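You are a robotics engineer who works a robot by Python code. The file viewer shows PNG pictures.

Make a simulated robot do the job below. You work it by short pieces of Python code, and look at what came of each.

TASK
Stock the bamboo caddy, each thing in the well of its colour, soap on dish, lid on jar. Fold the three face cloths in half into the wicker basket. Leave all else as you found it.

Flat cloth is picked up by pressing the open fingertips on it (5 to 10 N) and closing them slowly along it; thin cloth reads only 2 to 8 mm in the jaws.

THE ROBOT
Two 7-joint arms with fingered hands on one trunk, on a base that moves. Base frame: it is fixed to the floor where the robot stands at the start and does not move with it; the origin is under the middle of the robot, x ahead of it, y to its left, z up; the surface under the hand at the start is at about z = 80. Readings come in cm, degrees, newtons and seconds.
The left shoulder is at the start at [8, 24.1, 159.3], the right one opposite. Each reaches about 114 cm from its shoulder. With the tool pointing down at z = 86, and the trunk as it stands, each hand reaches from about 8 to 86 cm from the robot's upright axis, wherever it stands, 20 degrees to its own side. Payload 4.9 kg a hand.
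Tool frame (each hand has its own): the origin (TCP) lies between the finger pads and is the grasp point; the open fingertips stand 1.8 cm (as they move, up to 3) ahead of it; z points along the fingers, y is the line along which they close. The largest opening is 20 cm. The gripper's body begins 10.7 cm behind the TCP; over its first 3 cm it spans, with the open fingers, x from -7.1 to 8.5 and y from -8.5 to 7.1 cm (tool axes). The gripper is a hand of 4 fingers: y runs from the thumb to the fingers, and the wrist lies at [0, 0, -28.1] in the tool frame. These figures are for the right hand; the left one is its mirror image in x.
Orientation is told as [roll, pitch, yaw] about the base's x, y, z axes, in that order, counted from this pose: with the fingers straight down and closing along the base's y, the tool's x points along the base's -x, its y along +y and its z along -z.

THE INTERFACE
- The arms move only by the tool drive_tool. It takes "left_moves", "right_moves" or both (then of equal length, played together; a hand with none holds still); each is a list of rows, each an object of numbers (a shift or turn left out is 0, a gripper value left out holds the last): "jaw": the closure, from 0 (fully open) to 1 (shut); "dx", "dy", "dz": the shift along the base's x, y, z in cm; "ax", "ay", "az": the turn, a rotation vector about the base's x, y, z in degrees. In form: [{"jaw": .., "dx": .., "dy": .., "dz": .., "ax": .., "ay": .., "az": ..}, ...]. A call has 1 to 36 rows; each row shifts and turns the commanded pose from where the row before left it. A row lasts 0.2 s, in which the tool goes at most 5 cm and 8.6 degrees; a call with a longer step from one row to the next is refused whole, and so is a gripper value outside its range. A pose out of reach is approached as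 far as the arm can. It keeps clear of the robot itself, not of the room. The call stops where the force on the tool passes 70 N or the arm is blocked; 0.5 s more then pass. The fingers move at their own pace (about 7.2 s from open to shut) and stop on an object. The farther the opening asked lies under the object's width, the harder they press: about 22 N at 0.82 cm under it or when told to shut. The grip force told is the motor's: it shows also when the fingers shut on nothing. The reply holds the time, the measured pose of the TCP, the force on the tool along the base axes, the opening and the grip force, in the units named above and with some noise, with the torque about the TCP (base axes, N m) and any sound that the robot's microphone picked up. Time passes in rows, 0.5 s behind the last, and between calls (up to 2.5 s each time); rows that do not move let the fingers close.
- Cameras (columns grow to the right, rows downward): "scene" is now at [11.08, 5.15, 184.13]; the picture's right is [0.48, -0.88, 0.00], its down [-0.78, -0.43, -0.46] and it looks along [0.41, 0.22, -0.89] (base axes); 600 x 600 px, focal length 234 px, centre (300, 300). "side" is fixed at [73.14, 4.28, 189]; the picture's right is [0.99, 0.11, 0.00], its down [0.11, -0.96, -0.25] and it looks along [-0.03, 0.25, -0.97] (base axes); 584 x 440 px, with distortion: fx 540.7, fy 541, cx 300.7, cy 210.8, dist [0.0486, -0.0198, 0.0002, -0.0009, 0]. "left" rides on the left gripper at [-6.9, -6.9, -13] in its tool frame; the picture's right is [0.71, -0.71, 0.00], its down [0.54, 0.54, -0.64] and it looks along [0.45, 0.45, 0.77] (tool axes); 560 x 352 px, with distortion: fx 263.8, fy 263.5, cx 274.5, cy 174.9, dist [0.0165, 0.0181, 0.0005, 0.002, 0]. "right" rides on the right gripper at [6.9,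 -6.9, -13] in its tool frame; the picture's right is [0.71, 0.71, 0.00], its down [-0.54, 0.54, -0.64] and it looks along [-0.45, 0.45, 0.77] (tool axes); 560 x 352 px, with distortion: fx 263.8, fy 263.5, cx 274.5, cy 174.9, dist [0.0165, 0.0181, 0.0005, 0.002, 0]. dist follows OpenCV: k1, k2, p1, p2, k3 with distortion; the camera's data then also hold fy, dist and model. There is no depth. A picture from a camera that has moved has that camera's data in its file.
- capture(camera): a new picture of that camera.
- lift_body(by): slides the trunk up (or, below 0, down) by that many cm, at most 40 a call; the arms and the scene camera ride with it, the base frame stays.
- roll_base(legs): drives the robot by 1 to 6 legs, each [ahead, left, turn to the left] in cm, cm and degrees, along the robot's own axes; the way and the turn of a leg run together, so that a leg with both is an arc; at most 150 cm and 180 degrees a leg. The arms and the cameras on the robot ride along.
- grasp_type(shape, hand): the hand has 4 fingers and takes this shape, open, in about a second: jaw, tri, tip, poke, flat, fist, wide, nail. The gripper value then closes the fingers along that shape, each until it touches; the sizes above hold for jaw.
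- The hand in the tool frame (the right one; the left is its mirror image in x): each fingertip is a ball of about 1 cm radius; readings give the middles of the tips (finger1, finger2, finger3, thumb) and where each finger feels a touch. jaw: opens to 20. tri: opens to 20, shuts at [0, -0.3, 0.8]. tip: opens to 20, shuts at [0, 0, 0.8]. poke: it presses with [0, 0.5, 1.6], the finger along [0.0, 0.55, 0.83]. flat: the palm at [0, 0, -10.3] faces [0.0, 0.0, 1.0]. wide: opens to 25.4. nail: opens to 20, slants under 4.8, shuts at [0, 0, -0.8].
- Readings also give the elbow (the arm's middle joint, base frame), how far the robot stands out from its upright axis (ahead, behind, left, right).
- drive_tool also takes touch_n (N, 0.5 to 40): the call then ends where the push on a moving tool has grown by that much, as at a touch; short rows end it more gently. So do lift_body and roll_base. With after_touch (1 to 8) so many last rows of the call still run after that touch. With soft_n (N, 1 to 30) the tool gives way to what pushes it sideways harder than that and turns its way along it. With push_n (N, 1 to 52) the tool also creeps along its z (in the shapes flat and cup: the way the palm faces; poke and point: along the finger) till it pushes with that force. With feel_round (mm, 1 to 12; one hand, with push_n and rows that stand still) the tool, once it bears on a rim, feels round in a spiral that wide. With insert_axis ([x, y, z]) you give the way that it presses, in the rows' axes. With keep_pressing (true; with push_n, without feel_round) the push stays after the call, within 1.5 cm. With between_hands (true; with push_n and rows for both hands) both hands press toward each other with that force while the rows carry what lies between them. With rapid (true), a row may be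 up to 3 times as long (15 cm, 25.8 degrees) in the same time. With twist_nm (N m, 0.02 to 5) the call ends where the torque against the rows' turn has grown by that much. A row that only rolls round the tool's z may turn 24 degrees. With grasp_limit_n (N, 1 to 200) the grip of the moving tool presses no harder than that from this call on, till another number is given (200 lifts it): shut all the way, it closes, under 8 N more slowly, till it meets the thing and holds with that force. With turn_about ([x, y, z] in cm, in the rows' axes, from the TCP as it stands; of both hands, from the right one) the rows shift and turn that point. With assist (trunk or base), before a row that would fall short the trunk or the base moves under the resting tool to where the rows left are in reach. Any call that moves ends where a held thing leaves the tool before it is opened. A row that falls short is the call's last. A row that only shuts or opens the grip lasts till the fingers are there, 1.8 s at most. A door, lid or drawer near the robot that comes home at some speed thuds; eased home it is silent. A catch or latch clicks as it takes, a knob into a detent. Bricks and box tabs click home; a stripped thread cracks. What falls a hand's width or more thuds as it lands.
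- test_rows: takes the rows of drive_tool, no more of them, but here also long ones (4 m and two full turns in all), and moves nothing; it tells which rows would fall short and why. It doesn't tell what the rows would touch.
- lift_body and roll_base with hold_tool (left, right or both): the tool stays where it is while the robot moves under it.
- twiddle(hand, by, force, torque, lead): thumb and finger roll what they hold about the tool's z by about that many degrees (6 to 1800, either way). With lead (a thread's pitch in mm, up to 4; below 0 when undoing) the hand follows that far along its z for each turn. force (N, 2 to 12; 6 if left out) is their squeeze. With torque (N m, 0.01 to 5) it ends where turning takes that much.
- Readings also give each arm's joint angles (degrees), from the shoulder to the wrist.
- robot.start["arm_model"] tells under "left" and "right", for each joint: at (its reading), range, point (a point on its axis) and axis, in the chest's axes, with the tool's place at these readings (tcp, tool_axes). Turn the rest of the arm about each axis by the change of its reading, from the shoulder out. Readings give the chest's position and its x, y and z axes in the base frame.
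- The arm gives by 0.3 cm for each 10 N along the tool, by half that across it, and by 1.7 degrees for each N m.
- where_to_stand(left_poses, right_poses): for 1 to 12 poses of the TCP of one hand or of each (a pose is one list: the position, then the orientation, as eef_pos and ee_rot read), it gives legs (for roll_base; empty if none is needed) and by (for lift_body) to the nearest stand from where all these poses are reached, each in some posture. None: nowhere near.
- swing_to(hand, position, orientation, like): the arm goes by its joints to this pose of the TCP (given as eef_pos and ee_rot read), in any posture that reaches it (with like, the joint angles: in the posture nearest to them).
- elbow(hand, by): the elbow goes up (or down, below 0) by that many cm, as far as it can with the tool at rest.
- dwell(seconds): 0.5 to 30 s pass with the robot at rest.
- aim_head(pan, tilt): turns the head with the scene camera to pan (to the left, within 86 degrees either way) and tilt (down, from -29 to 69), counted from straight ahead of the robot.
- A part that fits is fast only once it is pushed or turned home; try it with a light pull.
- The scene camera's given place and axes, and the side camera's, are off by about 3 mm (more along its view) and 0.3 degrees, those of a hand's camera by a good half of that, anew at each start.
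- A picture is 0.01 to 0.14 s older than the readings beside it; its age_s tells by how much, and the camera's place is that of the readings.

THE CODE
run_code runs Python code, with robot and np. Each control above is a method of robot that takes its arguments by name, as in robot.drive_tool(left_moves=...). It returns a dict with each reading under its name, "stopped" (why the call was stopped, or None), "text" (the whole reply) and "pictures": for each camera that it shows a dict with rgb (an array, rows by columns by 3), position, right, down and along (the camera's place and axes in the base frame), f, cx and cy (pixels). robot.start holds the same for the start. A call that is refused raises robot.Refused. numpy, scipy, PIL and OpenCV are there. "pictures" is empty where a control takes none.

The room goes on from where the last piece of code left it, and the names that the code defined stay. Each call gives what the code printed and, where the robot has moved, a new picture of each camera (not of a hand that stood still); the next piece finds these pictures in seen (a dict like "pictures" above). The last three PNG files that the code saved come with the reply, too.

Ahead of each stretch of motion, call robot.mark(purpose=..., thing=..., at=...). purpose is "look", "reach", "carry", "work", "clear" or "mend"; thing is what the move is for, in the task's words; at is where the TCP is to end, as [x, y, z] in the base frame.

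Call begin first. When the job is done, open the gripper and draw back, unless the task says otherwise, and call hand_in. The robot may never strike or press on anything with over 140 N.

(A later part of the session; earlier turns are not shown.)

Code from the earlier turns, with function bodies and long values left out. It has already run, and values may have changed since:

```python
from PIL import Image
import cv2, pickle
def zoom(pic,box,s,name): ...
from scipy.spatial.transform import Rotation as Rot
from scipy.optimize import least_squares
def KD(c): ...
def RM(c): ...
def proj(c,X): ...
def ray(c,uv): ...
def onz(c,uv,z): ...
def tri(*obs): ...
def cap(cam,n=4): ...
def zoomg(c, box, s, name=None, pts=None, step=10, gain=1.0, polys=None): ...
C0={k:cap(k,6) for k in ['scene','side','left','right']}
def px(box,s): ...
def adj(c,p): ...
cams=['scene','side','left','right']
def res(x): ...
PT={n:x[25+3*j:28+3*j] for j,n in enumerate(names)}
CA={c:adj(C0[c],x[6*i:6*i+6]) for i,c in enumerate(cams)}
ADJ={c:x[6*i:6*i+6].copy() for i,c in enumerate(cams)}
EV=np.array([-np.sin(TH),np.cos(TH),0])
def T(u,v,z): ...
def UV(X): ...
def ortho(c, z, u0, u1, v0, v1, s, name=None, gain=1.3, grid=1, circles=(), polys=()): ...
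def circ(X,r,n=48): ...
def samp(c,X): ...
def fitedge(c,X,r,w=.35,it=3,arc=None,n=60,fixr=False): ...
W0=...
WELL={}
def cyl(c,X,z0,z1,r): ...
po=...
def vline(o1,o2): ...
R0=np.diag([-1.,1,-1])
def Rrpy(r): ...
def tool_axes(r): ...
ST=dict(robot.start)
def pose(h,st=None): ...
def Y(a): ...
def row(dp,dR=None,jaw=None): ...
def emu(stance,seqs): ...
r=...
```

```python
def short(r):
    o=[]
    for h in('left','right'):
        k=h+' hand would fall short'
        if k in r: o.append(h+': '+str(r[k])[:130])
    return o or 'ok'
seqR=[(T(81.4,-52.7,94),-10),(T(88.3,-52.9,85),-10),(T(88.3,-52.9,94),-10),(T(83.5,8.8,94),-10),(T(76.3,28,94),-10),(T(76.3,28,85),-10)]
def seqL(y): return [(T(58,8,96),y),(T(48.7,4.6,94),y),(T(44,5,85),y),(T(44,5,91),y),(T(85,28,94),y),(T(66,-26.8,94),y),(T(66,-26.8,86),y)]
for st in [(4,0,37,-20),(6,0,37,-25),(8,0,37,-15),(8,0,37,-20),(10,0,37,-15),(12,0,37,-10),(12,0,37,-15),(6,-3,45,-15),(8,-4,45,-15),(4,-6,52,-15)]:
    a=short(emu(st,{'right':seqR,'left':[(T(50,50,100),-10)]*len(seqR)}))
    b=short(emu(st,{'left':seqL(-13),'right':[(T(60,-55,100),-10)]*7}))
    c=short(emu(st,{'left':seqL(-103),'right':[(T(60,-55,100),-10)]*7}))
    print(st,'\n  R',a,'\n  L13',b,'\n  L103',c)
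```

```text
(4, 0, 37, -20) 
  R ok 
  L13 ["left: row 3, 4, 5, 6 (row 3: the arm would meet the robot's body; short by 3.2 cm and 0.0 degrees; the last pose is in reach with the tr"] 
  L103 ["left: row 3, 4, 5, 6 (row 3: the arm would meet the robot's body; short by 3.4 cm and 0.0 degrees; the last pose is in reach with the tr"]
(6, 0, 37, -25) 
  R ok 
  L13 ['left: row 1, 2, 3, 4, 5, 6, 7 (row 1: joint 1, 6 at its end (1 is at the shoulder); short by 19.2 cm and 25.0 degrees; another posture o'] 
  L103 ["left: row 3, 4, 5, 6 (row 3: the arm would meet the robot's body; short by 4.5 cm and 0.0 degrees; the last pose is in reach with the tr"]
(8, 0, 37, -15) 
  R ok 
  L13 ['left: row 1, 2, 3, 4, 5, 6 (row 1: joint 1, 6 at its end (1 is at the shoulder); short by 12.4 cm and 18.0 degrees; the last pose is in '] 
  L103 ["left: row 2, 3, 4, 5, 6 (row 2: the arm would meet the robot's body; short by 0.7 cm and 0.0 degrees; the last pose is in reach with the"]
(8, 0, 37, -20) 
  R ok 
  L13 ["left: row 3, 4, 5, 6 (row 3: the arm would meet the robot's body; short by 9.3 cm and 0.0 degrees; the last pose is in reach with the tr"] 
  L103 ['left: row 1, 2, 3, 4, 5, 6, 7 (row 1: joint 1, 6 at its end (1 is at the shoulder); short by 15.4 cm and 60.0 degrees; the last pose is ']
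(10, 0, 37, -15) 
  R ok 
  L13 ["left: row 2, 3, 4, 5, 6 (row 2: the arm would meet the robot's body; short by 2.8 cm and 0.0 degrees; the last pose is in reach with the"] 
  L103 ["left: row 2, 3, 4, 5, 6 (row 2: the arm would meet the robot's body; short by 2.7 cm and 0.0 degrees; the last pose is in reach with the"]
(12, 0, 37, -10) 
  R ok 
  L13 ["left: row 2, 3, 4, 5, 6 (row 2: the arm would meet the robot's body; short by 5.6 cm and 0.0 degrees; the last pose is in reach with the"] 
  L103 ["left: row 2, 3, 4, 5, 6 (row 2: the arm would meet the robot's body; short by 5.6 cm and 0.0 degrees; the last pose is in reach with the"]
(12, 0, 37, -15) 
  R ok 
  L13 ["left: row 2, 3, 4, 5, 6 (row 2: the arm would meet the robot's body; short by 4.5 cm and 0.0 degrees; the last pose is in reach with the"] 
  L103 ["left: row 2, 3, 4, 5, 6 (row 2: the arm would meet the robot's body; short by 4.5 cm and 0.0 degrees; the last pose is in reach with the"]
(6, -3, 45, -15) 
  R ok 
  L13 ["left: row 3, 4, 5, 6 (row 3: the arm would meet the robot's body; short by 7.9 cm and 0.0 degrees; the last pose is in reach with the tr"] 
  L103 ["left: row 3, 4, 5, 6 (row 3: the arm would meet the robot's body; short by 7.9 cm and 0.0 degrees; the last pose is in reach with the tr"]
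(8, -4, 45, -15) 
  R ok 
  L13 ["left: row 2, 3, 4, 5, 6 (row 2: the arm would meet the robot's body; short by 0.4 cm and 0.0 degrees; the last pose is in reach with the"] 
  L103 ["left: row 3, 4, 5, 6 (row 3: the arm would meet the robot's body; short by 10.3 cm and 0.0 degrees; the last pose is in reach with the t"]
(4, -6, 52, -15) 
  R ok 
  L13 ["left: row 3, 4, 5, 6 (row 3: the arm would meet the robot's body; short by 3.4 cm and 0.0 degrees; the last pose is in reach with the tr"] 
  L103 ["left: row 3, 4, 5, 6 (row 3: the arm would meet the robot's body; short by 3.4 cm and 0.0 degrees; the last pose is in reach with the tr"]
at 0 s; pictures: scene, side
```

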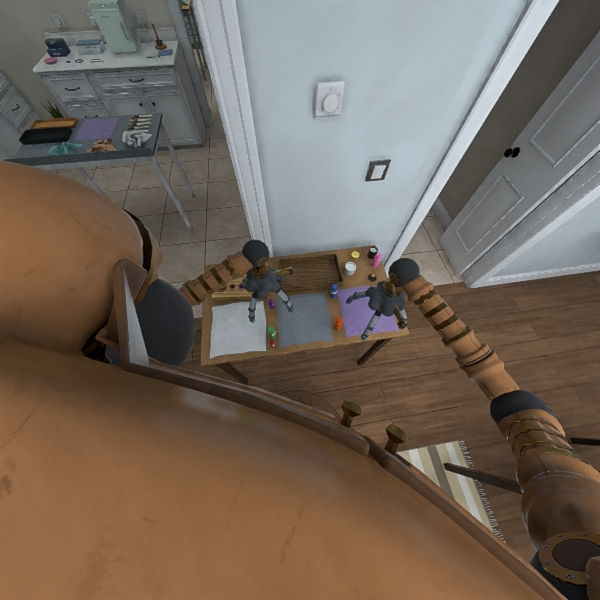

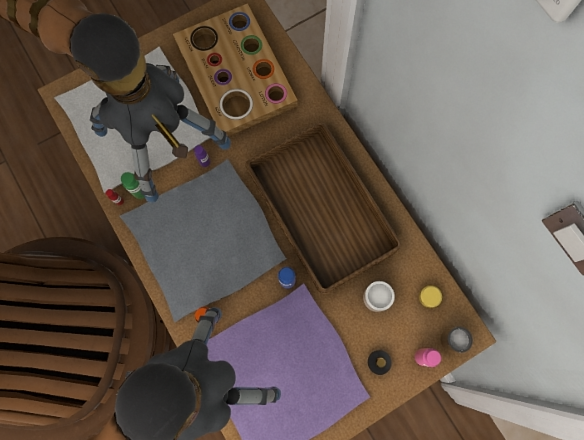

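```python
def pp(a,b,y,z=86,zc=93): return [(T(*a,zc),y),(T(*a,z),y),(T(*a,zc),y),(T(*b,zc),y),(T(*b,z),y),(T(*b,zc),y)]
IT={'green':(48.7,4.6),'red':(44,5),'purple':(63.3,3.9),'blue':(66.1,-26.8),'orange':(49.2,-25.5)}
WU={k:tuple(UV(v)[:2]) for k,v in WELL.items()}
for st in [(0,0,0,0),(0,0,37,-20),(-2,0,37,-20),(0,-4,37,-20),(2,-6,37,-20)]:
    print(st)
    for k in IT:
        for y in (-13,-103):
            s=[(T(58,8,97),(y-0)/2)]+pp(IT[k],WU[k],y)
            print('  L',k,y,short(emu(st,{'left':s,'right':[(T(55,-55,100),-10)]*7})))
        s=pp(IT[k],WU[k],-13)
        if k in('blue','orange'): print('  R',k,short(emu(st,{'right':s,'left':[(T(50,55,100),-10)]*6})))
    print('  Rjar',short(emu(st,{'right':seqR,'left':[(T(50,55,100),-10)]*len(seqR)})))
```

```text
(1 is at the shoulder); short by 20.2 cm and 23.0 degrees; another posture o']
  L green -103 ['left: row 1, 2, 3, 4, 5, 6, 7 (row 1: joint 1, 6 at its end (1 is at the shoulder); short by 20.3 cm and 46.0 degrees; another posture o']
  L red -13 ['left: row 1, 2, 3, 4, 5, 6, 7 (row 1: joint 1, 6 at its end (1 is at the shoulder); short by 20.2 cm and 23.0 degrees; another posture o']
  L red -103 ['left: row 1, 2, 3, 4, 5, 6, 7 (row 1: joint 1, 6 at its end (1 is at the shoulder); short by 20.3 cm and 46.0 degrees; another posture o']
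  L purple -13 ['left: row 1, 2, 3, 4, 5, 6, 7 (row 1: joint 1, 6 at its end (1 is at the shoulder); short by 20.2 cm and 23.0 degrees; another posture o']
  L purple -103 ['left: row 1, 2, 3, 4, 5, 6, 7 (row 1: joint 1, 6 at its end (1 is at the shoulder); short by 20.3 cm and 46.0 degrees; another posture o']
  L blue -13 ['left: row 1, 2, 3, 4, 5, 6, 7 (row 1: joint 1, 6 at its end (1 is at the shoulder); short by 20.2 cm and 23.0 degrees; another posture o']
  L blue -103 ['left: row 1, 2, 3, 4, 5, 6, 7 (row 1: joint 1, 6 at its end (1 is at the shoulder); short by 20.3 cm and 46.0 degrees; another posture o']
  R blue ['right: row 4, 5, 6 (row 4: the arm is stretched; short by 9.7 cm and 0.0 degrees; no clear posture reaches the last pose from here; it do']
  L orange -13 ['left: row 1, 2, 3, 4, 5, 6, 7 (row 1: joint 1, 6 at its end (1 is at the shoulder); short by 20.2 cm and 23.0 degrees; another posture o']
  L orange -103 ['left: row 1, 2, 3, 4, 5, 6, 7 (row 1: joint 1, 6 at its end (1 is at the shoulder); short by 20.3 cm and 46.0 degrees; another posture o']
  R orange ['right: row 5, 6 (row 5: the arm is stretched; short by 6.9 cm and 0.0 degrees; another posture of the arm reaches the last pose; with ass']
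  Rjar ['right: row 2, 3, 5, 6 (row 2: the arm is stretched; short by 3.2 cm and 0.0 degrees; the last pose is in reach with the trunk moved by -1']
(-2, 0, 37, -20)
  L green -13 ['left: row 1, 2, 3, 4, 5, 6, 7 (row 1: joint 1, 6 at its end (1 is at the shoulder); short by 21.5 cm and 24.0 degrees; another posture o']
  L green -103 ['left: row 1, 2, 3, 4, 5, 6, 7 (row 1: joint 1, 6 at its end (1 is at the shoulder); short by 21.5 cm and 48.0 degrees; another posture o']
  L red -13 ['left: row 1, 2, 3, 4, 5, 6, 7 (row 1: joint 1, 6 at its end (1 is at the shoulder); short by 21.5 cm and 24.0 degrees; another posture o']
  L red -103 ['left: row 1, 2, 3, 4, 5, 6, 7 (row 1: joint 1, 6 at its end (1 is at the shoulder); short by 21.5 cm and 48.0 degrees; another posture o']
  L purple -13 ['left: row 1, 2, 3, 4, 5, 6, 7 (row 1: joint 1, 6 at its end (1 is at the shoulder); short by 21.5 cm and 24.0 degrees; another posture o']
  L purple -103 ['left: row 1, 2, 3, 4, 5, 6, 7 (row 1: joint 1, 6 at its end (1 is at the shoulder); short by 21.5 cm and 48.0 degrees; another posture o']
  L blue -13 ['left: row 1, 2, 3, 4, 5, 6, 7 (row 1: joint 1, 6 at its end (1 is at the shoulder); short by 21.5 cm and 24.0 degrees; another posture o']
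  L blue -103 ['left: row 1, 2, 3, 4, 5, 6, 7 (row 1: joint 1, 6 at its end (1 is at the shoulder); short by 21.5 cm and 48.0 degrees; another posture o']
  R blue ['right: row 4, 5, 6 (row 4: the arm is stretched; short by 12.0 cm and 0.0 degrees; no clear posture reaches the last pose from here; it d']
  L orange -13 ['left: row 1, 2, 3, 4, 5, 6, 7 (row 1: joint 1, 6 at its end (1 is at the shoulder); short by 21.5 cm and 24.0 degrees; another posture o']
  L orange -103 ['left: row 1, 2, 3, 4, 5, 6, 7 (row 1: joint 1, 6 at its end (1 is at the shoulder); short by 21.5 cm and 48.0 degrees; another posture o']
  R orange ['right: row 4, 5, 6 (row 4: the arm is stretched; short by 2.2 cm and 0.0 degrees; the last pose is in reach with the trunk moved by -15.0']
  Rjar ['right: row 2, 3, 4, 5, 6 (row 2: the arm is stretched; short by 5.6 cm and 0.0 degrees; no clear posture reaches the last pose from here;']
(0, -4, 37, -20)
  L green -13 ['left: row 1, 2, 3, 4, 5, 6, 7 (row 1: joint 1, 6 at its end (1 is at the shoulder); short by 17.4 cm and 21.0 degrees; another posture o']
  L green -103 ['left: row 1, 2, 3, 4, 5, 6, 7 (row 1: joint 1, 6 at its end (1 is at the shoulder); short by 17.4 cm and 43.0 degrees; another posture o']
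  L red -13 ['left: row 1, 2, 3, 4, 5, 6, 7 (row 1: joint 1, 6 at its end (1 is at the shoulder); short by 17.4 cm and 21.0 degrees; another posture o']
  L red -103 ['left: row 1, 2, 3, 4, 5, 6, 7 (row 1: joint 1, 6 at its end (1 is at the shoulder); short by 17.4 cm and 43.0 degrees; another posture o']
  L purple -13 ['left: row 1, 2, 3, 4, 5, 6, 7 (row 1: joint 1, 6 at its end (1 is at the shoulder); short by 17.4 cm and 21.0 degrees; another posture o']
  L purple -103 ['left: row 1, 2, 3, 4, 5, 6, 7 (row 1: joint 1, 6 at its end (1 is at the shoulder); short by 17.4 cm and 43.0 degrees; another posture o']
  L blue -13 ['left: row 1, 2, 3, 4, 5, 6, 7 (row 1: joint 1, 6 at its end (1 is at the shoulder); short by 17.4 cm and 21.0 degrees; another posture o']
  L blue -103 ['left: row 1, 2, 3, 4, 5, 6, 7 (row 1: joint 1, 6 at its end (1 is at the shoulder); short by 17.4 cm and 43.0 degrees; another posture o']
  R blue ['right: row 4, 5, 6 (row 4: the arm is stretched; short by 12.3 cm and 0.0 degrees; no clear posture reaches the last pose from here; it d']
  L orange -13 ['left: row 1, 2, 3, 4, 5, 6, 7 (row 1: joint 1, 6 at its end (1 is at the shoulder); short by 17.4 cm and 21.0 degrees; another posture o']
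  L orange -103 ['left: row 1, 2, 3, 4, 5, 6, 7 (row 1: joint 1, 6 at its end (1 is at the shoulder); short by 17.4 cm and 43.0 degrees; another posture o']
  R orange ['right: row 4, 5, 6 (row 4: the arm is stretched; short by 2.2 cm and 0.0 degrees; no clear posture reaches the last pose from here; it do']
  Rjar ['right: row 2, 5, 6 (row 2: the arm is stretched; short by 1.6 cm and 0.0 degrees; no clear posture reaches the last pose from here; it do']
(2, -6, 37, -20)
  L green -13 ['left: row 1, 2, 3, 4, 5, 6, 7 (row 1: joint 1, 6 at its end (1 is at the shoulder); short by 15.0 cm and 20.0 degrees; another posture o']
  L green -103 ['left: row 1, 2, 3, 4, 5, 6, 7 (row 1: joint 1, 6 at its end (1 is at the shoulder); short by 15.0 cm and 39.0 degrees; another posture o']
  L red -13 ['left: row 1, 2, 3, 4, 5, 6, 7 (row 1: joint 1, 6 at its end (1 is at the shoulder); short by 15.0 cm and 20.0 degrees; another posture o']
  L red -103 ['left: row 1, 2, 3, 4, 5, 6, 7 (row 1: joint 1, 6 at its end (1 is at the shoulder); short by 15.0 cm and 39.0 degrees; another posture o']
  L purple -13 ['left: row 1, 2, 3, 4, 5, 6, 7 (row 1: joint 1, 6 at its end (1 is at the shoulder); short by 15.0 cm and 20.0 degrees; another posture o']
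  L purple -103 ['left: row 1, 2, 3, 4, 5, 6, 7 (row 1: joint 1, 6 at its end (1 is at the shoulder); short by 15.0 cm and 39.0 degrees; another posture o']
  L blue -13 ['left: row 1, 2, 3, 4, 5, 6, 7 (row 1: joint 1, 6 at its end (1 is at the shoulder); short by 15.0 cm and 20.0 degrees; another posture o']
  L blue -103 ['left: row 1, 2, 3, 4, 5, 6, 7 (row 1: joint 1, 6 at its end (1 is at the shoulder); short by 15.0 cm and 39.0 degrees; another posture o']
  R blue ['right: row 4, 5, 6 (row 4: the arm is stretched; short by 11.5 cm and 0.0 degrees; no clear posture reaches the last pose from here; it d']
  L orange -13 ['left: row 1, 2, 3, 4, 5, 6, 7 (row 1: joint 1, 6 at its end (1 is at the shoulder); short by 15.0 cm and 20.0 degrees; another posture o']
  L orange -103 ['left: row 1, 2, 3, 4, 5, 6, 7 (row 1: joint 1, 6 at its end (1 is at the shoulder); short by 15.0 cm and 39.0 degrees; another posture o']
  R orange ['right: row 4, 5, 6 (row 4: the arm is stretched; short by 1.3 cm and 0.0 degrees; the last pose is in reach with the trunk moved by -10.0']
  Rjar ['right: row 5, 6 (row 5: the arm is stretched; short by 7.7 cm and 0.0 degrees; no clear posture reaches the last pose from here; it does ']
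at 0 s; pictures: scene, side
```

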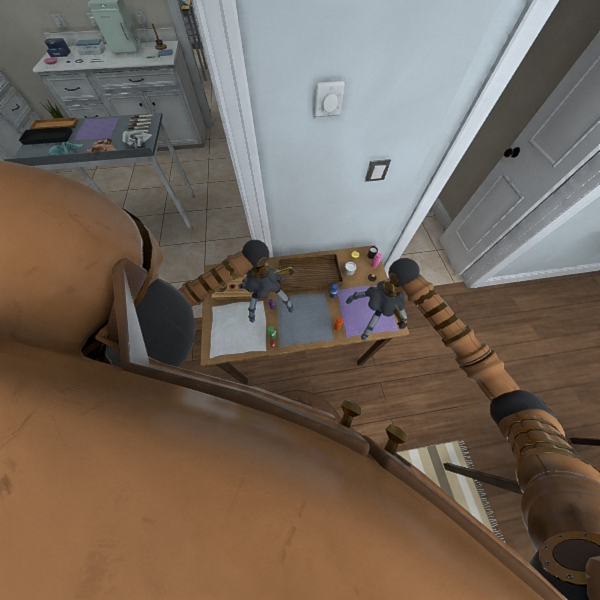

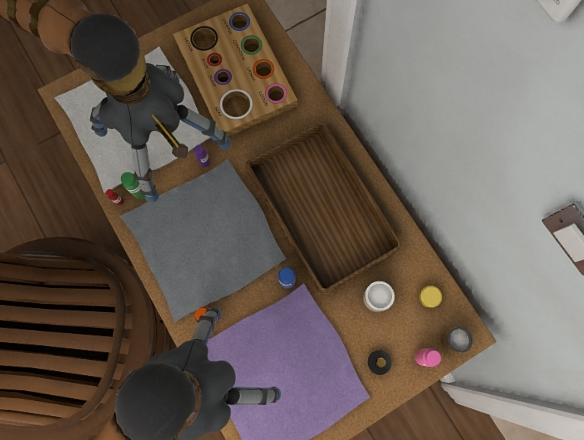

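```python
st=(0,0,0,0)
for k in ['green','red','purple','blue']:
    for y in (-13,-103):
        s=pp(IT[k],WU[k],y)
        print('  L',k,y,short(emu(st,{'left':s,'right':[(T(50,-55,100),-10)]*6})))
AM=robot.start['arm_model']
def fk(h,q):
    m=AM[h]; R=np.eye(3); t=np.zeros(3); pts=[]
    for i in range(7):
        a=np.array(m['axis'][i]);a=a/np.linalg.norm(a); p=np.array(m['point'][i]); pts.append(R@p+t)
        Ri=Rot.from_rotvec(a*np.radians(q[i]-m['at'][i])).as_matrix()
        t=R@(p-Ri@p)+t; R=R@Ri
    return R@np.array(m['tcp'])+t, R@np.array(m['tool_axes']).T, np.array(pts)
def ik(h,X,Rt,q0,st=None,w=.02):
    st=st or ST; Cp=np.array(st['chest position']); Ca=np.array(st['chest axes'])
    x=Ca@(np.array(X)-Cp); Rc=Ca@Rt.as_matrix()@R0; lo,hi=np.array(AM[h]['range']).T
    def f(q):
        p,R,_=fk(h,q); return np.r_[p-x,30*Rot.from_matrix(R@Rc.T).as_rotvec(),w*(q-q0)*.1]
    s=least_squares(f,np.clip(q0,lo+1,hi-1),bounds=(lo,hi)); p,R,pts=fk(h,s.x)
    return s.x,np.linalg.norm(s.fun[:6]),pts[3]@Ca+Cp
print(ik('left',ST['left_eef_pos'],Rrpy(ST['left_ee_rot']),np.array([60,40,-90,110,40,-97,100.])))
print(ik('left',T(48.7,4.6,97),Y(-103),np.array([60,40,-90,110,40,-97,0.])))
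print(ik('left',T(48.7,4.6,97),Y(-103),np.array(ST['left_joint angles'])))
print(ik('left',T(44,5,85),Y(-103),np.array([60,40,-90,110,40,-97,0.])))
```

```text
L green -13 ok
  L green -103 ok
  L red -13 ok
  L red -103 ok
  L purple -13 ok
  L purple -103 ok
  L blue -13 ok
  L blue -103 ok
(array([ 100.91,   44.12, -113.57,  119.63,   40.27,  -96.22,  115.93]), np.float64(0.00067261109603561), array([  6.04,  54.22, 126.  ]))
(array([ 103.66,   51.05, -130.8 ,  127.87,   36.07,  -89.14,   26.66]), np.float64(0.0008983951942565997), array([  3.22,  56.98, 129.04]))
(array([-92.21, -66.  ,  45.85, 127.89,  42.64, -75.39,  43.41]), np.float64(0.0010097591203946823), array([ 12.5 ,  63.63, 138.43]))
(array([ 102.43,   49.74, -144.12,  116.07,   27.69,  -74.27,   31.43]), np.float64(0.0010865476577020478), array([  3.48,  55.83, 127.8 ]))
at 0 s; pictures: scene, side
```

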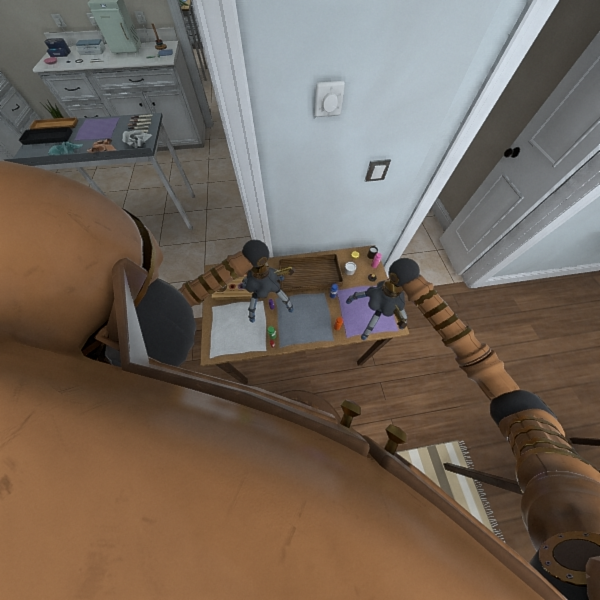

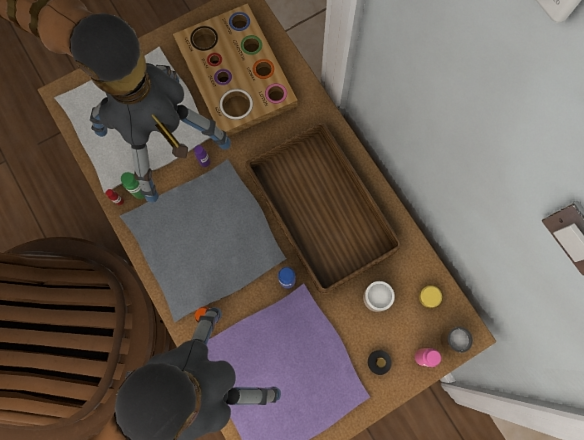

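```python
from scipy.spatial.transform import Slerp
def J(w): return 1-w/20.
def poly(pts,rad):
    pts=[np.array(p,float) for p in pts]; out=[pts[0]]
    for i in range(1,len(pts)-1):
        a,b,c=pts[i-1],pts[i],pts[i+1]; r=rad[i-1] if isinstance(rad,(list,tuple)) else rad
        la,lc=np.linalg.norm(a-b),np.linalg.norm(c-b)
        if la<1e-6 or lc<1e-6: out.append(b); continue
        ra=min(r,la*(.95 if i==1 else .5)); rc=min(r,lc*(.95 if i==len(pts)-2 else .5))
        A=b+(a-b)/la*ra; C=b+(c-b)/lc*rc
        for t in np.linspace(0,1,14): out.append((1-t)**2*A+2*t*(1-t)*b+t*t*C)
    out.append(pts[-1]); return np.array(out)
def prof(n,e=.25):
    t=(np.arange(n)+.5)/n; v=np.minimum(1,np.minimum(t,1-t)/e); v=np.sin(v*np.pi/2)*.92+.08
    return np.r_[0,np.cumsum(v)/v.sum()]
def path(h,wps,R1=None,jaw=None,n=None,vmax=3.8,rad=5,span=(0,1),jaw_at=0,start=None,e=.25):
    p0,Ra=start or pose(h); Rb=Ra if R1 is None else (Y(R1) if np.isscalar(R1) else R1)
    Pl=poly([p0]+list(wps),rad); d=np.r_[0,np.cumsum(np.linalg.norm(np.diff(Pl,axis=0),axis=1))]; d+=np.arange(len(d))*1e-9
    ang=np.degrees((Rb*Ra.inv()).magnitude())
    if n is None: n=int(max(2,np.ceil(d[-1]/vmax*1.22),np.ceil(ang/(span[1]-span[0])/7.5*1.25)))
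    s=prof(n,e); Q=np.array([np.interp(s*d[-1],d,Pl[:,k]) for k in range(3)]).T
    Rs=Slerp([0,1],Rot.concatenate([Ra,Rb]))(np.clip((s-span[0])/(span[1]-span[0]),0,1))
    return [row(Q[i+1]-Q[i],Rs[i+1]*Rs[i].inv(),jaw if (jaw is not None and s[i]>=jaw_at) else None) for i in range(n)]
def upd(r):
    for k,v in r.items():
        if k!='pictures': ST[k]=v
def rep(r,hs=('left','right')):
    print('t',r.get('time_s'),'stopped:',r['stopped'])
    for h in hs:
        if h+'_eef_pos' not in r: continue
        print(h,'uvz',UV(r[h+'_eef_pos']),'rot',r[h+'_ee_rot'],'F',r[h+'_contact_force'],'tq',r[h+'_wrist_torque'],'w',r[h+'_grip_width'],'gf',r[h+'_finger_force'],'\n   tips',r[h+'_fingertips'],'\n   q',r[h+'_joint angles'])
    for k,v in r.items():
        if k not in robot.start and k!='pictures': print('  ',k,':',v)
def drive(L=None,R=None,quiet=False,**kw):
    a={}
    if L is not None: a['left_moves']=L
    if R is not None: a['right_moves']=R
    r=robot.drive_tool(**a,**kw); upd(r)
    if not quiet or r['stopped']: rep(r,[h for h,m in(('left',L),('right',R)) if m is not None])
    return r
def dr(h,rows,**kw): return drive(L=rows,**kw) if h=='left' else drive(R=rows,**kw)
def test(L=None,R=None):
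    a={}
    if L is not None: a['left_moves']=L
    if R is not None: a['right_moves']=R
    return short(robot.test_rows(**a))
CORR={c:np.r_[RM(C0[c])@ADJ[c][:3],RM(C0[c])@ADJ[c][3:]] for c in cams}
def fix(c,name):
    M=RM(c).T; return adj(c,np.r_[M@CORR[name][:3],M@CORR[name][3:]])
def mark(p,t,at): robot.mark(purpose=p,thing=t,at=[float(a) for a in at])
POS={'blue':T(66.12,-26.78,0),'green':T(48.62,4.7,0),'red':T(43.97,5.03,0),'purple':T(63.32,3.96,0),'orange':T(49.19,-25.55,0),'pink':T(81.4,-52.68,0),'dish':T(79.83,-38.64,0),'jar':T(88.28,-52.95,0),'soap':T(88.9,-43.75,0),'lid':T(73.62,-49.29,0)}
tg=POS['blue']+[0,0,94]
rows=path('left',[POS['blue']+[-4,3,98.5],tg],-13,J(5.5),n=26,rad=8)
print(test(L=rows))
mark('reach','blue shampoo bottle',POS['blue']+[0,0,86.8])
r=drive(L=rows); print(r['text'])
```

```text
ok
t 7.7 stopped: None
left uvz [ 66.13 -26.84  94.15] rot [-0.2, -0.1, -12.7] F [-0.1, 1.2, -0.5] tq [-0.47, -0.06, 0.04] w 5.48 gf 0.0 
   tips [[-3.66, 0.0, 0.8], [0.0, 3.74, 0.8], [3.77, 0.01, 0.78], [-0.07, -3.62, 0.87]] 
   q [-44.8, 27.4, 54.9, 83.0, -22.5, -98.0, 66.8]
   left joints allow a turn about the tool's z of : [250.0, -130.0]
time_s: 7.7
left_eef_pos: [69.19, 17.52, 94.15]
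left_ee_rot: [-0.2, -0.1, -12.7]
left_contact_force: [-0.1, 1.2, -0.5]
left_wrist_torque: [-0.47, -0.06, 0.04]
left_grip_width: 5.48
left_finger_force: 0.0
left_shape: jaw
left_fingertips: [[-3.66, 0.0, 0.8], [0.0, 3.74, 0.8], [3.77, 0.01, 0.78], [-0.07, -3.62, 0.87]]
left_joint angles: [-44.8, 27.4, 54.9, 83.0, -22.5, -98.0, 66.8]
left_elbow: [26.5, 10.5, 120.6]
right_eef_pos: [58.57, -2.38, 100.75]
right_ee_rot: [0.1, 0.1, -0.2]
right_contact_force: [-0.6, 0.2, 0.8]
right_wrist_torque: [-0.05, -0.09, -0.03]
right_grip_width: 20.0
right_finger_force: 0.1
right_shape: jaw
right_fingertips: [[10.91, -0.06, 0.78], [-0.02, 10.89, 0.79], [-10.84, 0.0, 0.81], [0.09, -11.05, 0.83]]
right_joint angles: [36.3, 42.4, -90.0, 101.8, 42.6, -97.8, -28.2]
right_elbow: [34.7, -38.6, 126.2]
left joints allow a turn about the tool's z of: [250.0, -130.0]
trunk travel left (down, up): [-61.0, 23.0]
robot x, y, heading: [-0.04, -0.57, -0.1]
stands out: [78.0, 30.0, 37.0, 46.0]
chest position: [2.24, 1.47, 159.37]
chest axes: [[0.9999, -0.0002, -0.014], [0.0001, 1.0, -0.0093], [0.014, 0.0093, 0.9999]]
head pan, tilt: [28.8, 61.5]
at 8 s; pictures: scene, left, side
```

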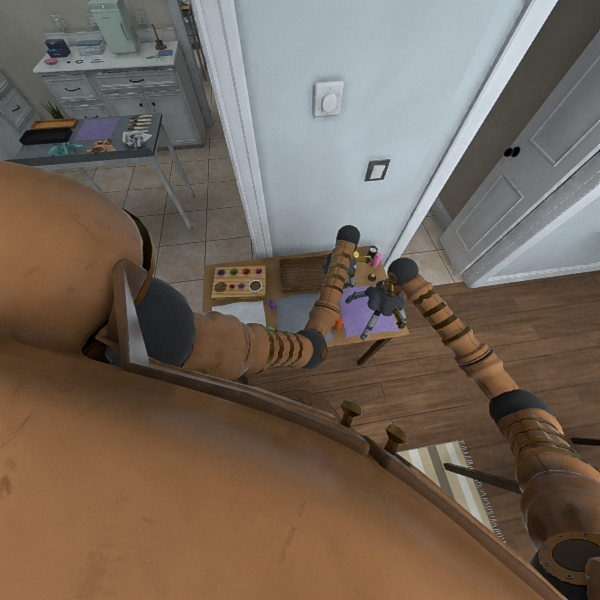

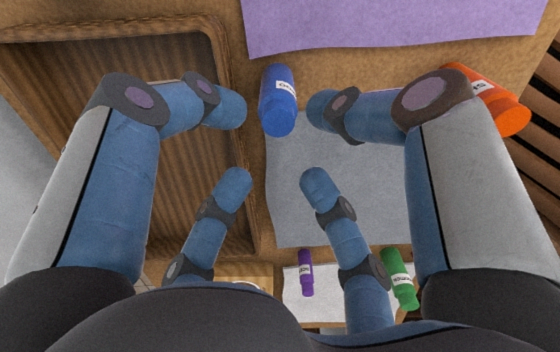

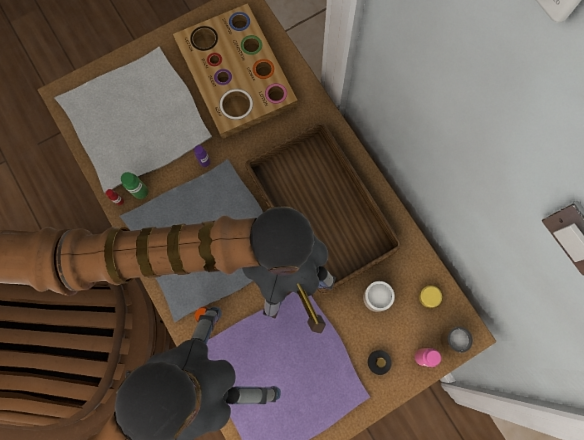

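```python
def hc(h,n=4): return fix(cap(h,n),h)
def tcyl(c,X,r,z0,z1): return cyl(c,X,z0,z1,r)
c=hc('left'); V=[('left',c)]
X,r_,e=fitedge(c,POS['blue']+[0,0,89.3],1.25,w=.3); print(UV(X),r_,e)
po=tcyl(c,POS['blue'],1.55,80.3,87.6)+[proj(c,circ(POS['blue']+[0,0,89.3],1.25))]
zoomg(c,(180,20,380,230),5,'a.png',polys=po)
s=fix(cap('side'),'side'); SIDE1=s
zoomg(s,(220,190,350,340),7,'b.png',gain=1.5)
```

```text
[ 66.07 -26.72  89.3 ] 1.2478113374127644 0.024342514523175596
at 8 s; pictures: a.png, b.png
```

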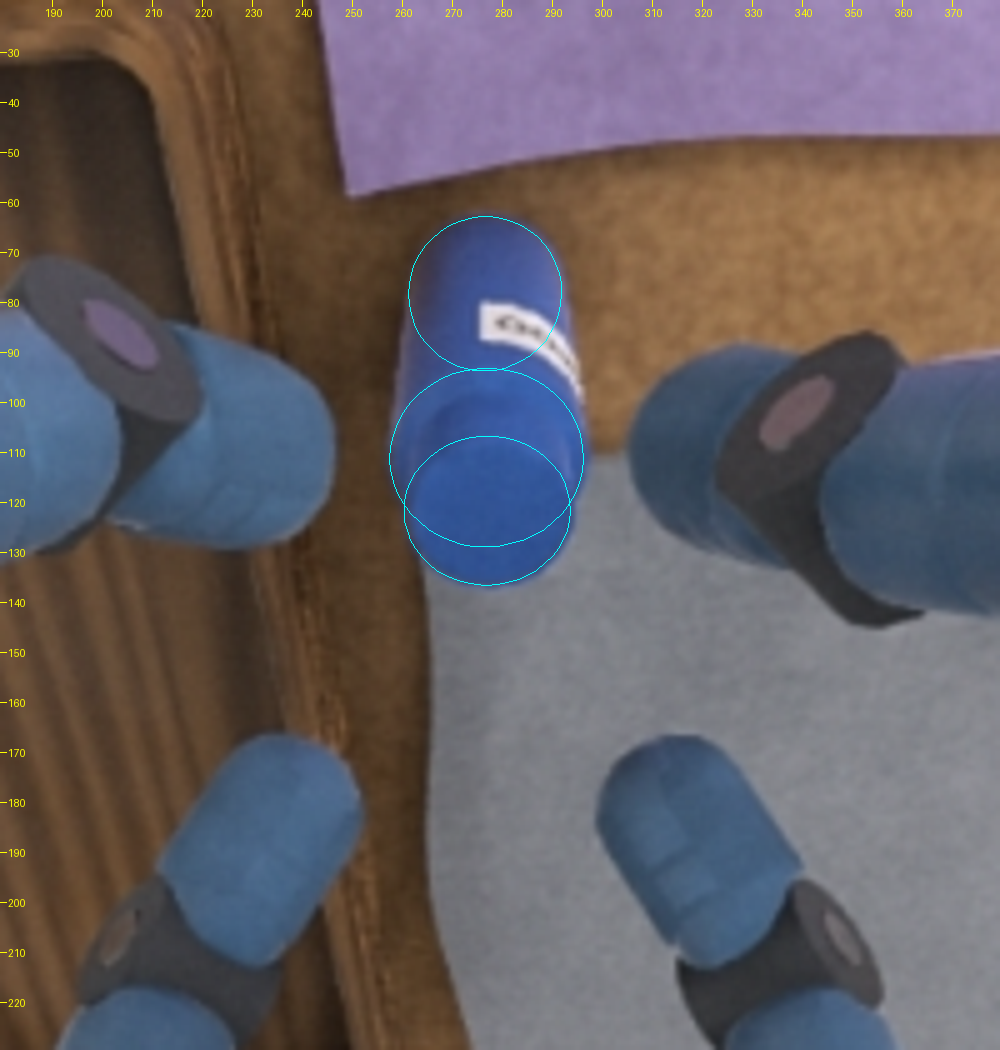

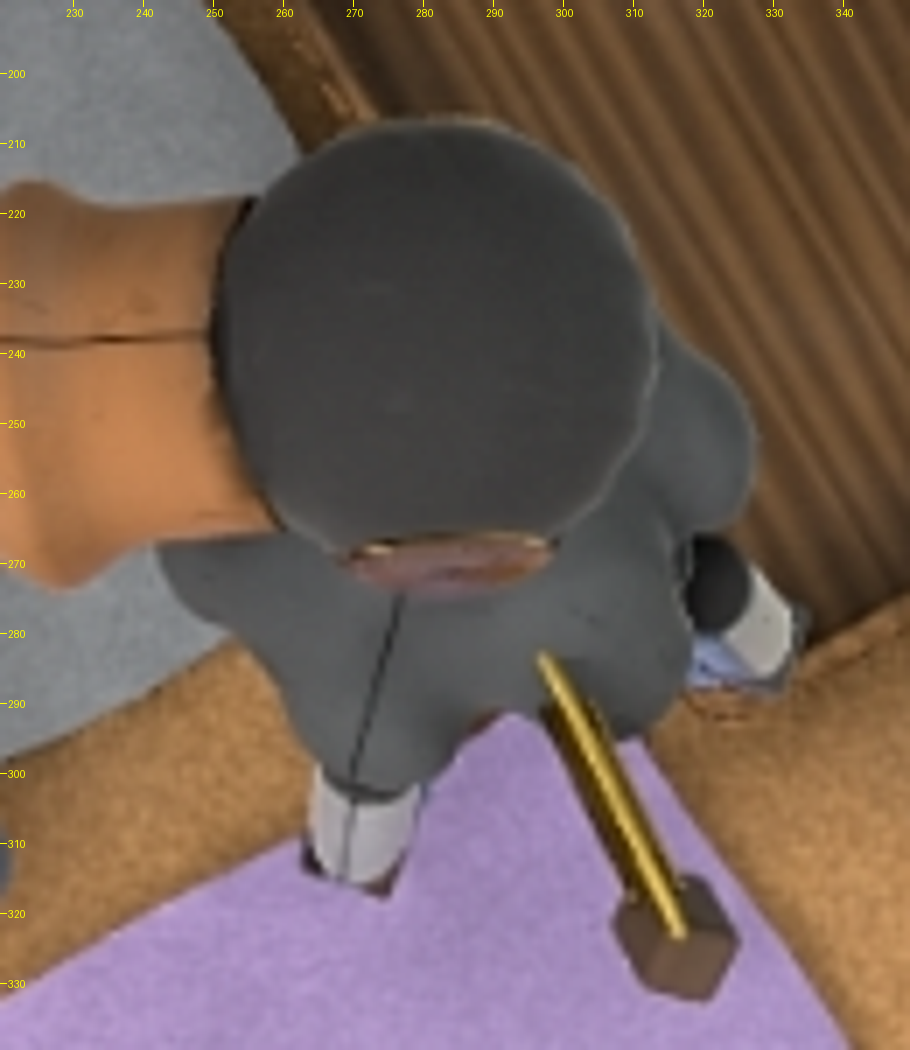

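```python
def totool(h,X,st=None):
    p,R=pose(h,st); return (np.array(X)-p)@(R.as_matrix()@R0)
def toolray(h,c,uv,st=None):
    p,R=pose(h,st); M=R.as_matrix()@R0; return (np.array(c['position'])-p)@M, ray(c,uv)[0]@M
for nm,uv,w in [('k1',(140,97),1.3),('k2',(203.5,86.5),1.1)]:
    o,d=toolray('left',c,uv); print(nm,o+d*(-w-o[1])/d[1])
for nm,uv,w in [('k1open',(45,55),1.3)]:
    o,d=toolray('left',CA['left'],uv,robot.start); print(nm,o+d*(-w-o[1])/d[1])
POS['blue']=T(66.08,-26.75,0)
tg=POS['blue']+[0,0,87.0]
r=drive(L=path('left',[tg],-13,J(4.6),n=7),quiet=True)
mark('reach','blue shampoo bottle',tg)
r=drive(L=[{'jaw':1.0}],grasp_limit_n=12)
```

```text
k1 [-7.46 -1.3  -5.02]
k2 [-5.93 -1.1  -1.05]
k1open [-9.49 -1.3  -5.94]
t 11.8 stopped: None
left uvz [ 65.87 -26.71  86.88] rot [0.0, -0.3, -13.2] F [0.5, -0.9, -0.2] tq [0.02, 0.09, -0.04] w 2.57 gf 8.3 
   tips [[-2.33, 0.01, 0.88], [-0.09, 2.35, 0.88], [2.26, -0.06, 0.78], [0.03, -2.22, 0.83]] 
   q [-43.8, 26.2, 56.0, 74.0, -21.8, -88.3, 67.7]
   left_mean force : [0.53, -0.51, 0.11]
   left_touch : [[-1.56, -0.01, 0.8], [-0.03, 1.81, 0.9], [1.58, 0.0, 0.83], [0.04, -1.47, 0.75]]
   right_mean force : [-0.67, 0.16, 0.81]
   left joints allow a turn about the tool's z of : [250.0, -130.0]
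at 12 s; pictures: scene, left, side
```

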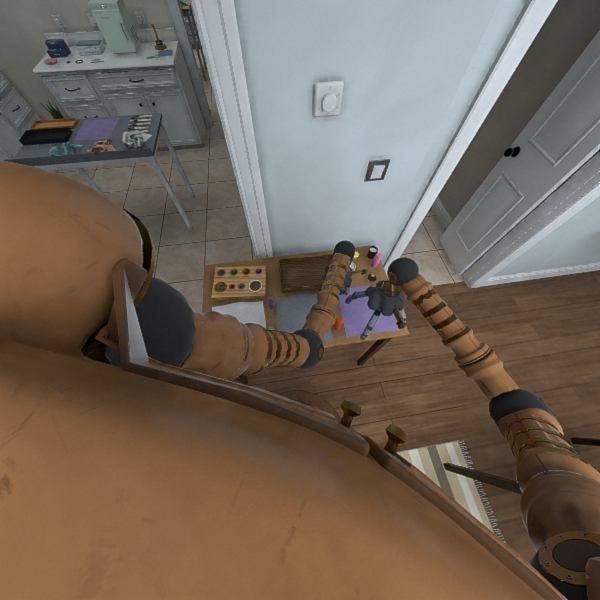

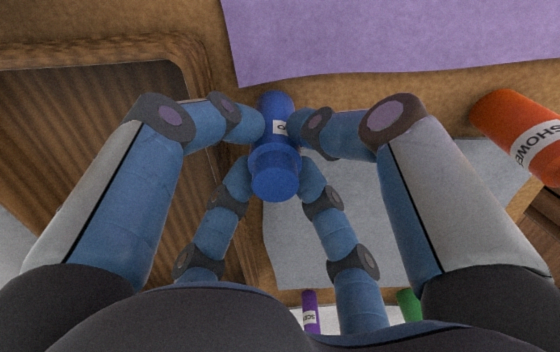

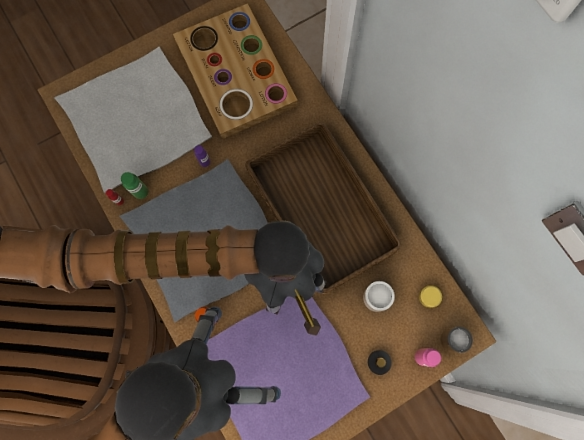

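```python
p,_=pose('left'); HB=p[2]-80.3
WELL={k:v+0.04*EV for k,v in WELL.items()}
w=WELL['blue']; hov=np.r_[w[:2],83.15+HB+1.0]
rows=path('left',[p+[0,0,7.5],hov+[0,0,3.5],hov],-13,rad=[5,6])
print(len(rows),test(L=rows))
mark('carry','blue shampoo bottle',np.r_[w[:2],80.9+HB])
r=drive(L=rows)
c=hc('left'); V.append(('left',c))
zoomg(c,(200,30,350,220),6,'a.png',polys=[proj(c,circ(w,2.36)),proj(c,circ(w,1.68))])
```

```text
21 ok
t 16.5 stopped: None
left uvz [85.03 28.05 90.8 ] rot [0.3, 0.3, -13.1] F [0.7, 1.0, 0.1] tq [-0.28, 0.19, 0.09] w 2.49 gf 11.8 
   tips [[-2.33, -0.03, 0.68], [0.02, 2.41, 0.92], [2.26, -0.06, 0.78], [0.03, -2.22, 0.83]] 
   q [14.8, 32.9, 56.3, 71.7, -26.7, -90.2, 9.9]
   left_touch : [[-1.6, -0.03, 0.83], [0.01, 1.68, 0.92], [1.58, -0.07, 0.8], [-0.04, -1.53, 0.78]]
   left joints allow a turn about the tool's z of : [200.0, -180.0]
at 17 s; pictures: scene, left, side, a.png
```

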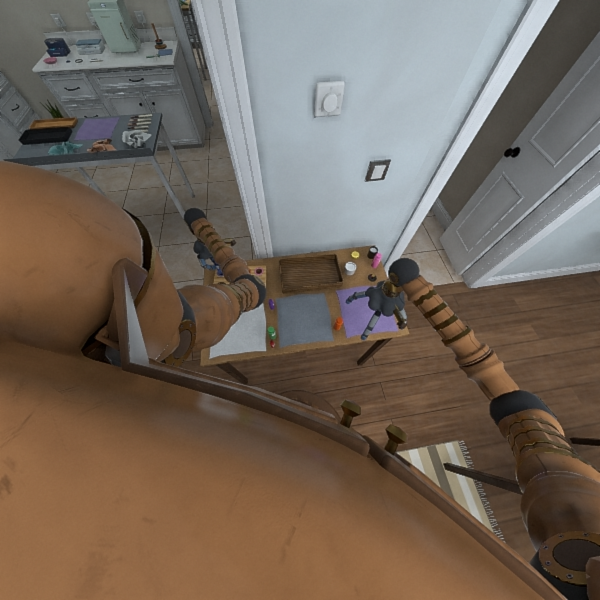

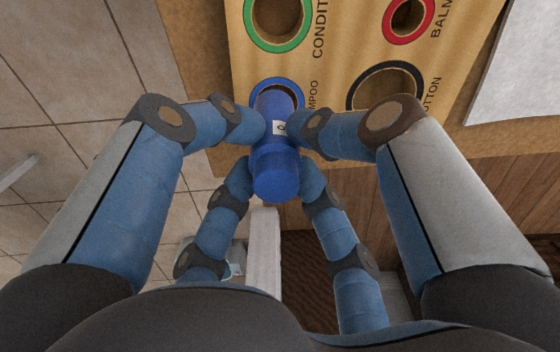

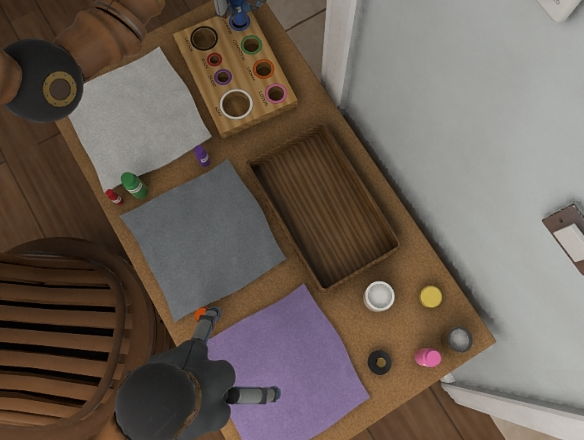

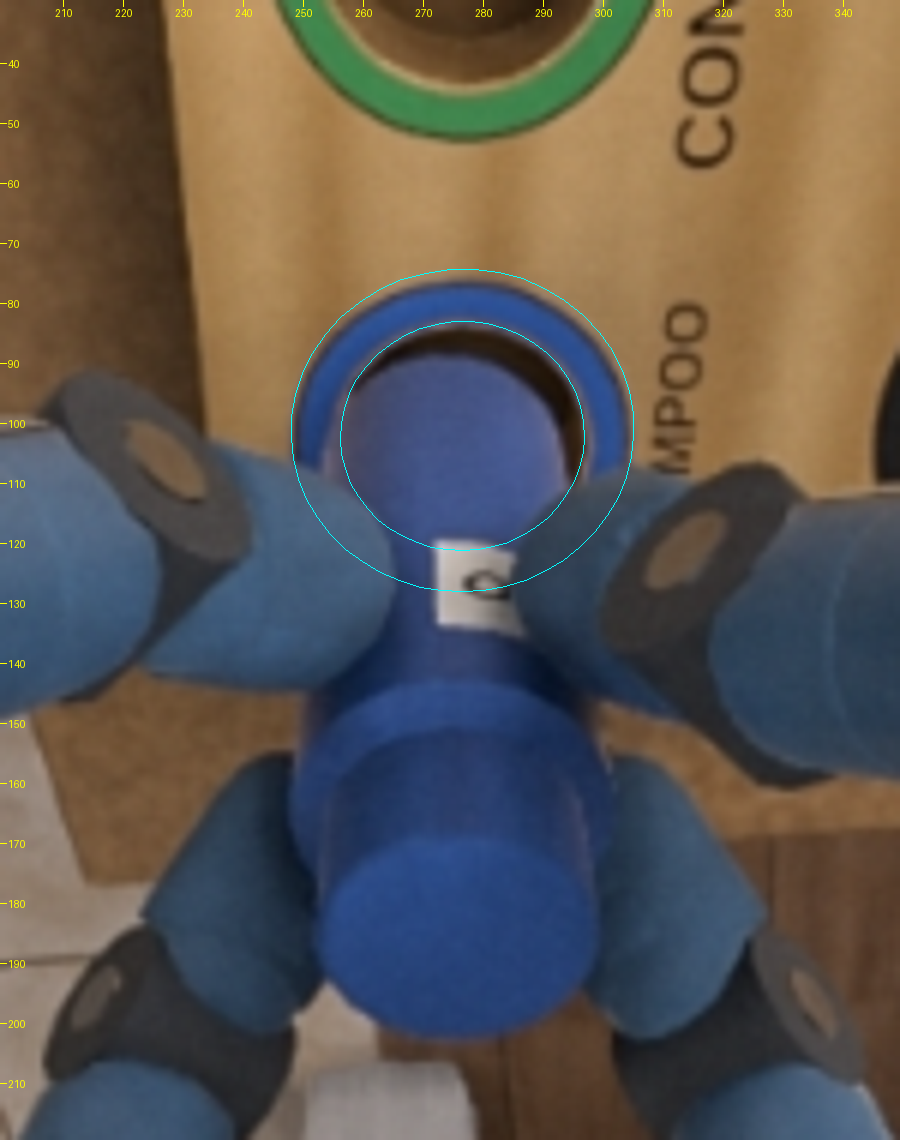

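```python
def camdir(h):
    p,R=pose(h); M=R.as_matrix()@R0; d=M@np.array([-6.9 if h=='left' else 6.9,-6.9,0]); return np.degrees(np.arctan2(d[1],d[0]))
a=camdir('left'); print(a)
for z in (83.15,82.9):
  for k,ro,arc in [('blue',2.3,(a-85,a+85)),('green',2.3,(a+70,a+290)),('red',1.6,(a+70,a+290)),('black',2.95,(a-80,a+60))]:
    X,r_,e=fitedge(c,np.r_[WELL[k][:2],z],ro,w=.3,arc=arc); print(z,k,UV(X),UV(WELL[k]),round(r_,3),round(e,3))
p,_=pose('left')
X,r_,e=fitedge(c,p-[0,0,HB],1.55,w=.25,arc=(a-55,a+55),fixr=True); print('foot',UV(X),e)
X,r_,e=fitedge(c,p-[0,0,HB-9],1.25,w=.25,arc=(a+90,a+270)); print('cap',UV(X),r_,e,UV(p))
```

```text
-58.1007854125184
83.15 blue [85.05 28.08 83.15] [85.03 27.96 83.15] 2.337 0.007
83.15 green [84.58 21.76 83.15] [84.54 21.62 83.15] 2.344 0.007
83.15 red [75.94 22.58 83.15] [75.91 22.49 83.15] 1.65 0.004
83.15 black [76.37 28.23 83.15] [76.32 28.14 83.15] 3.018 0.008
82.9 blue [85.06 28.2  82.9 ] [85.03 27.96 83.15] 2.366 0.008
82.9 green [84.58 21.8  82.9 ] [84.54 21.62 83.15] 2.372 0.008
82.9 red [75.84 22.64 82.9 ] [75.91 22.49 83.15] 1.67 0.001
82.9 black [76.27 28.35 82.9 ] [76.32 28.14 83.15] 3.049 0.008
foot [85.29 27.81 84.22] 0.019632958971105063
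cap [85.12 28.   93.22] 1.2699671787087434 0.01480649807829526 [85.03 28.05 90.8 ]
at 17 s; pictures: none, as the robot has not moved
```

```python
d=T(-.22,.2,0)
rows=[row(d*.7+[0,0,-.3]),row(d*.3+[0,0,-.4])]+[row([0,0,-.45])]*7
r=drive(L=rows,touch_n=7); print('foot z',ST['left_eef_pos'][2]-HB)
```

```text
t 19.0 stopped: stopped in row 9 (left hand): the force on the tool changed by as much as was asked; the commanded pose now lies on the row's line, as far along as the tool got
left uvz [84.92 28.31 87.65] rot [0.3, 0.3, -13.1] F [-0.1, -0.4, -1.1] tq [0.02, 0.0, 0.14] w 2.53 gf 11.8 
   tips [[-2.33, -0.03, 0.68], [0.02, 2.41, 0.92], [2.26, -0.06, 0.78], [-0.06, -2.1, 0.85]] 
   q [16.4, 32.5, 55.9, 67.3, -26.3, -86.1, 10.6]
   left_touch : [[-1.61, -0.02, 0.72], [-0.01, 1.74, 0.89], [1.58, 0.03, 0.78], [-0.01, -1.52, 0.8]]
   left joints allow a turn about the tool's z of : [200.0, -180.0]
   stopped in row 9 (left hand) : the force on the tool changed by as much as was asked; the commanded pose now lies on the row's line, as far along as the tool got
foot z 81.07000000000001
at 19 s; pictures: scene, left, side
```

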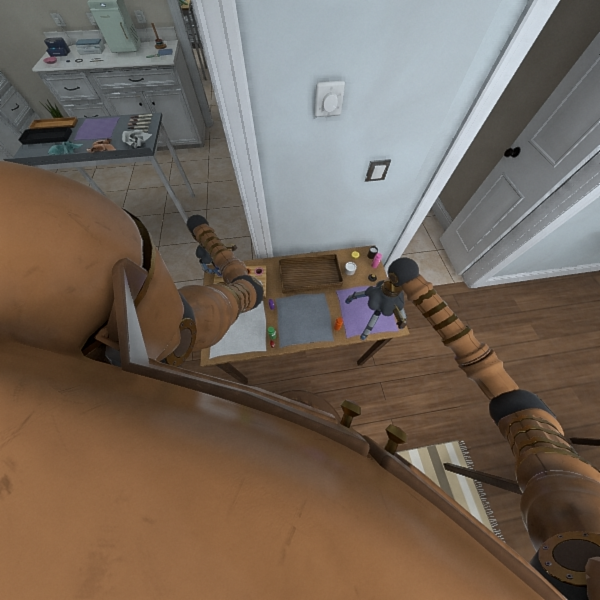

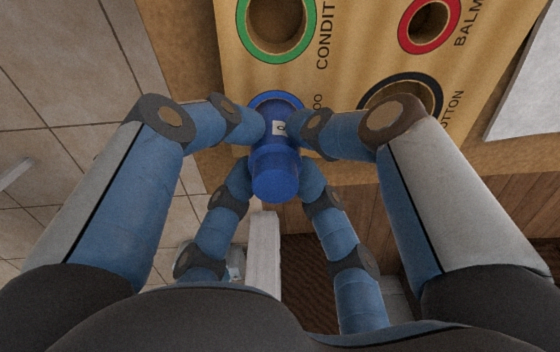

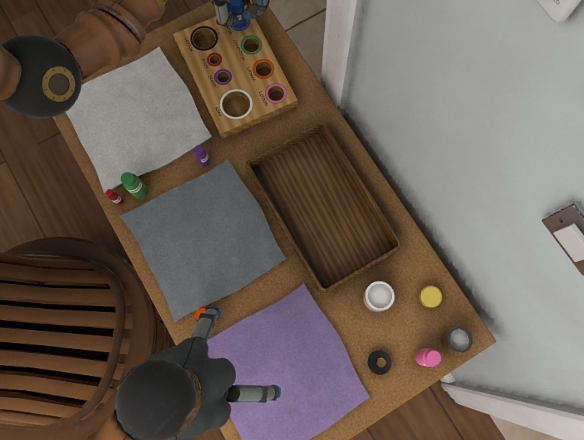

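```python
def release(h,thing,w,at):
    mark('clear',thing,at); return dr(h,[{'jaw':J(w)}],quiet=True)
def grasp(h,tg,yaw,lim=12):
    p,R=pose(h); Rb=Y(yaw) if np.isscalar(yaw) else yaw; d=tg-p; dR=Rb*R.inv()
    rows=[row(d,dR,1.0),{'jaw':1.0}] if np.linalg.norm(d[:2])>.07 else [{'jaw':1.0}]
    return dr(h,rows,grasp_limit_n=lim)
p,_=pose('left')
release('left','blue shampoo bottle',5.0,p+[0,0,7])
tg=POS['green']+[0,0,87.0]
rows=path('left',[p+[0,0,9.5],tg+[0,0,9.5],tg],-13,rad=[4.5,4.5]); print(len(rows),test(L=rows))
mark('reach','green conditioner bottle',tg)
drive(L=rows)
c=hc('left',2)
X,r_,e=fitedge(c,POS['green']+[0,0,89.3],1.25,w=.25,arc=(a+90,a+270)); print('cap',UV(X),r_,e,UV(tg))
```

```text
19 ok
t 25.9 stopped: None
left uvz [48.62  4.72 86.94] rot [-0.4, 0.1, -12.9] F [0.9, 0.0, 1.3] tq [-0.13, 0.15, 0.11] w 5.04 gf 0.1 
   tips [[-3.45, 0.01, 0.78], [-0.02, 3.56, 0.78], [3.57, -0.01, 0.83], [0.02, -3.55, 0.81]] 
   q [-27.0, -27.1, 26.3, 117.3, 11.4, -92.1, 80.9]
   left joints allow a turn about the tool's z of : [310.0, -110.0]
cap [48.63  4.8  89.3 ] 1.2637235864381735 0.007628089712102826 [48.62  4.7  87.  ]
at 26 s; pictures: scene, left, side
```

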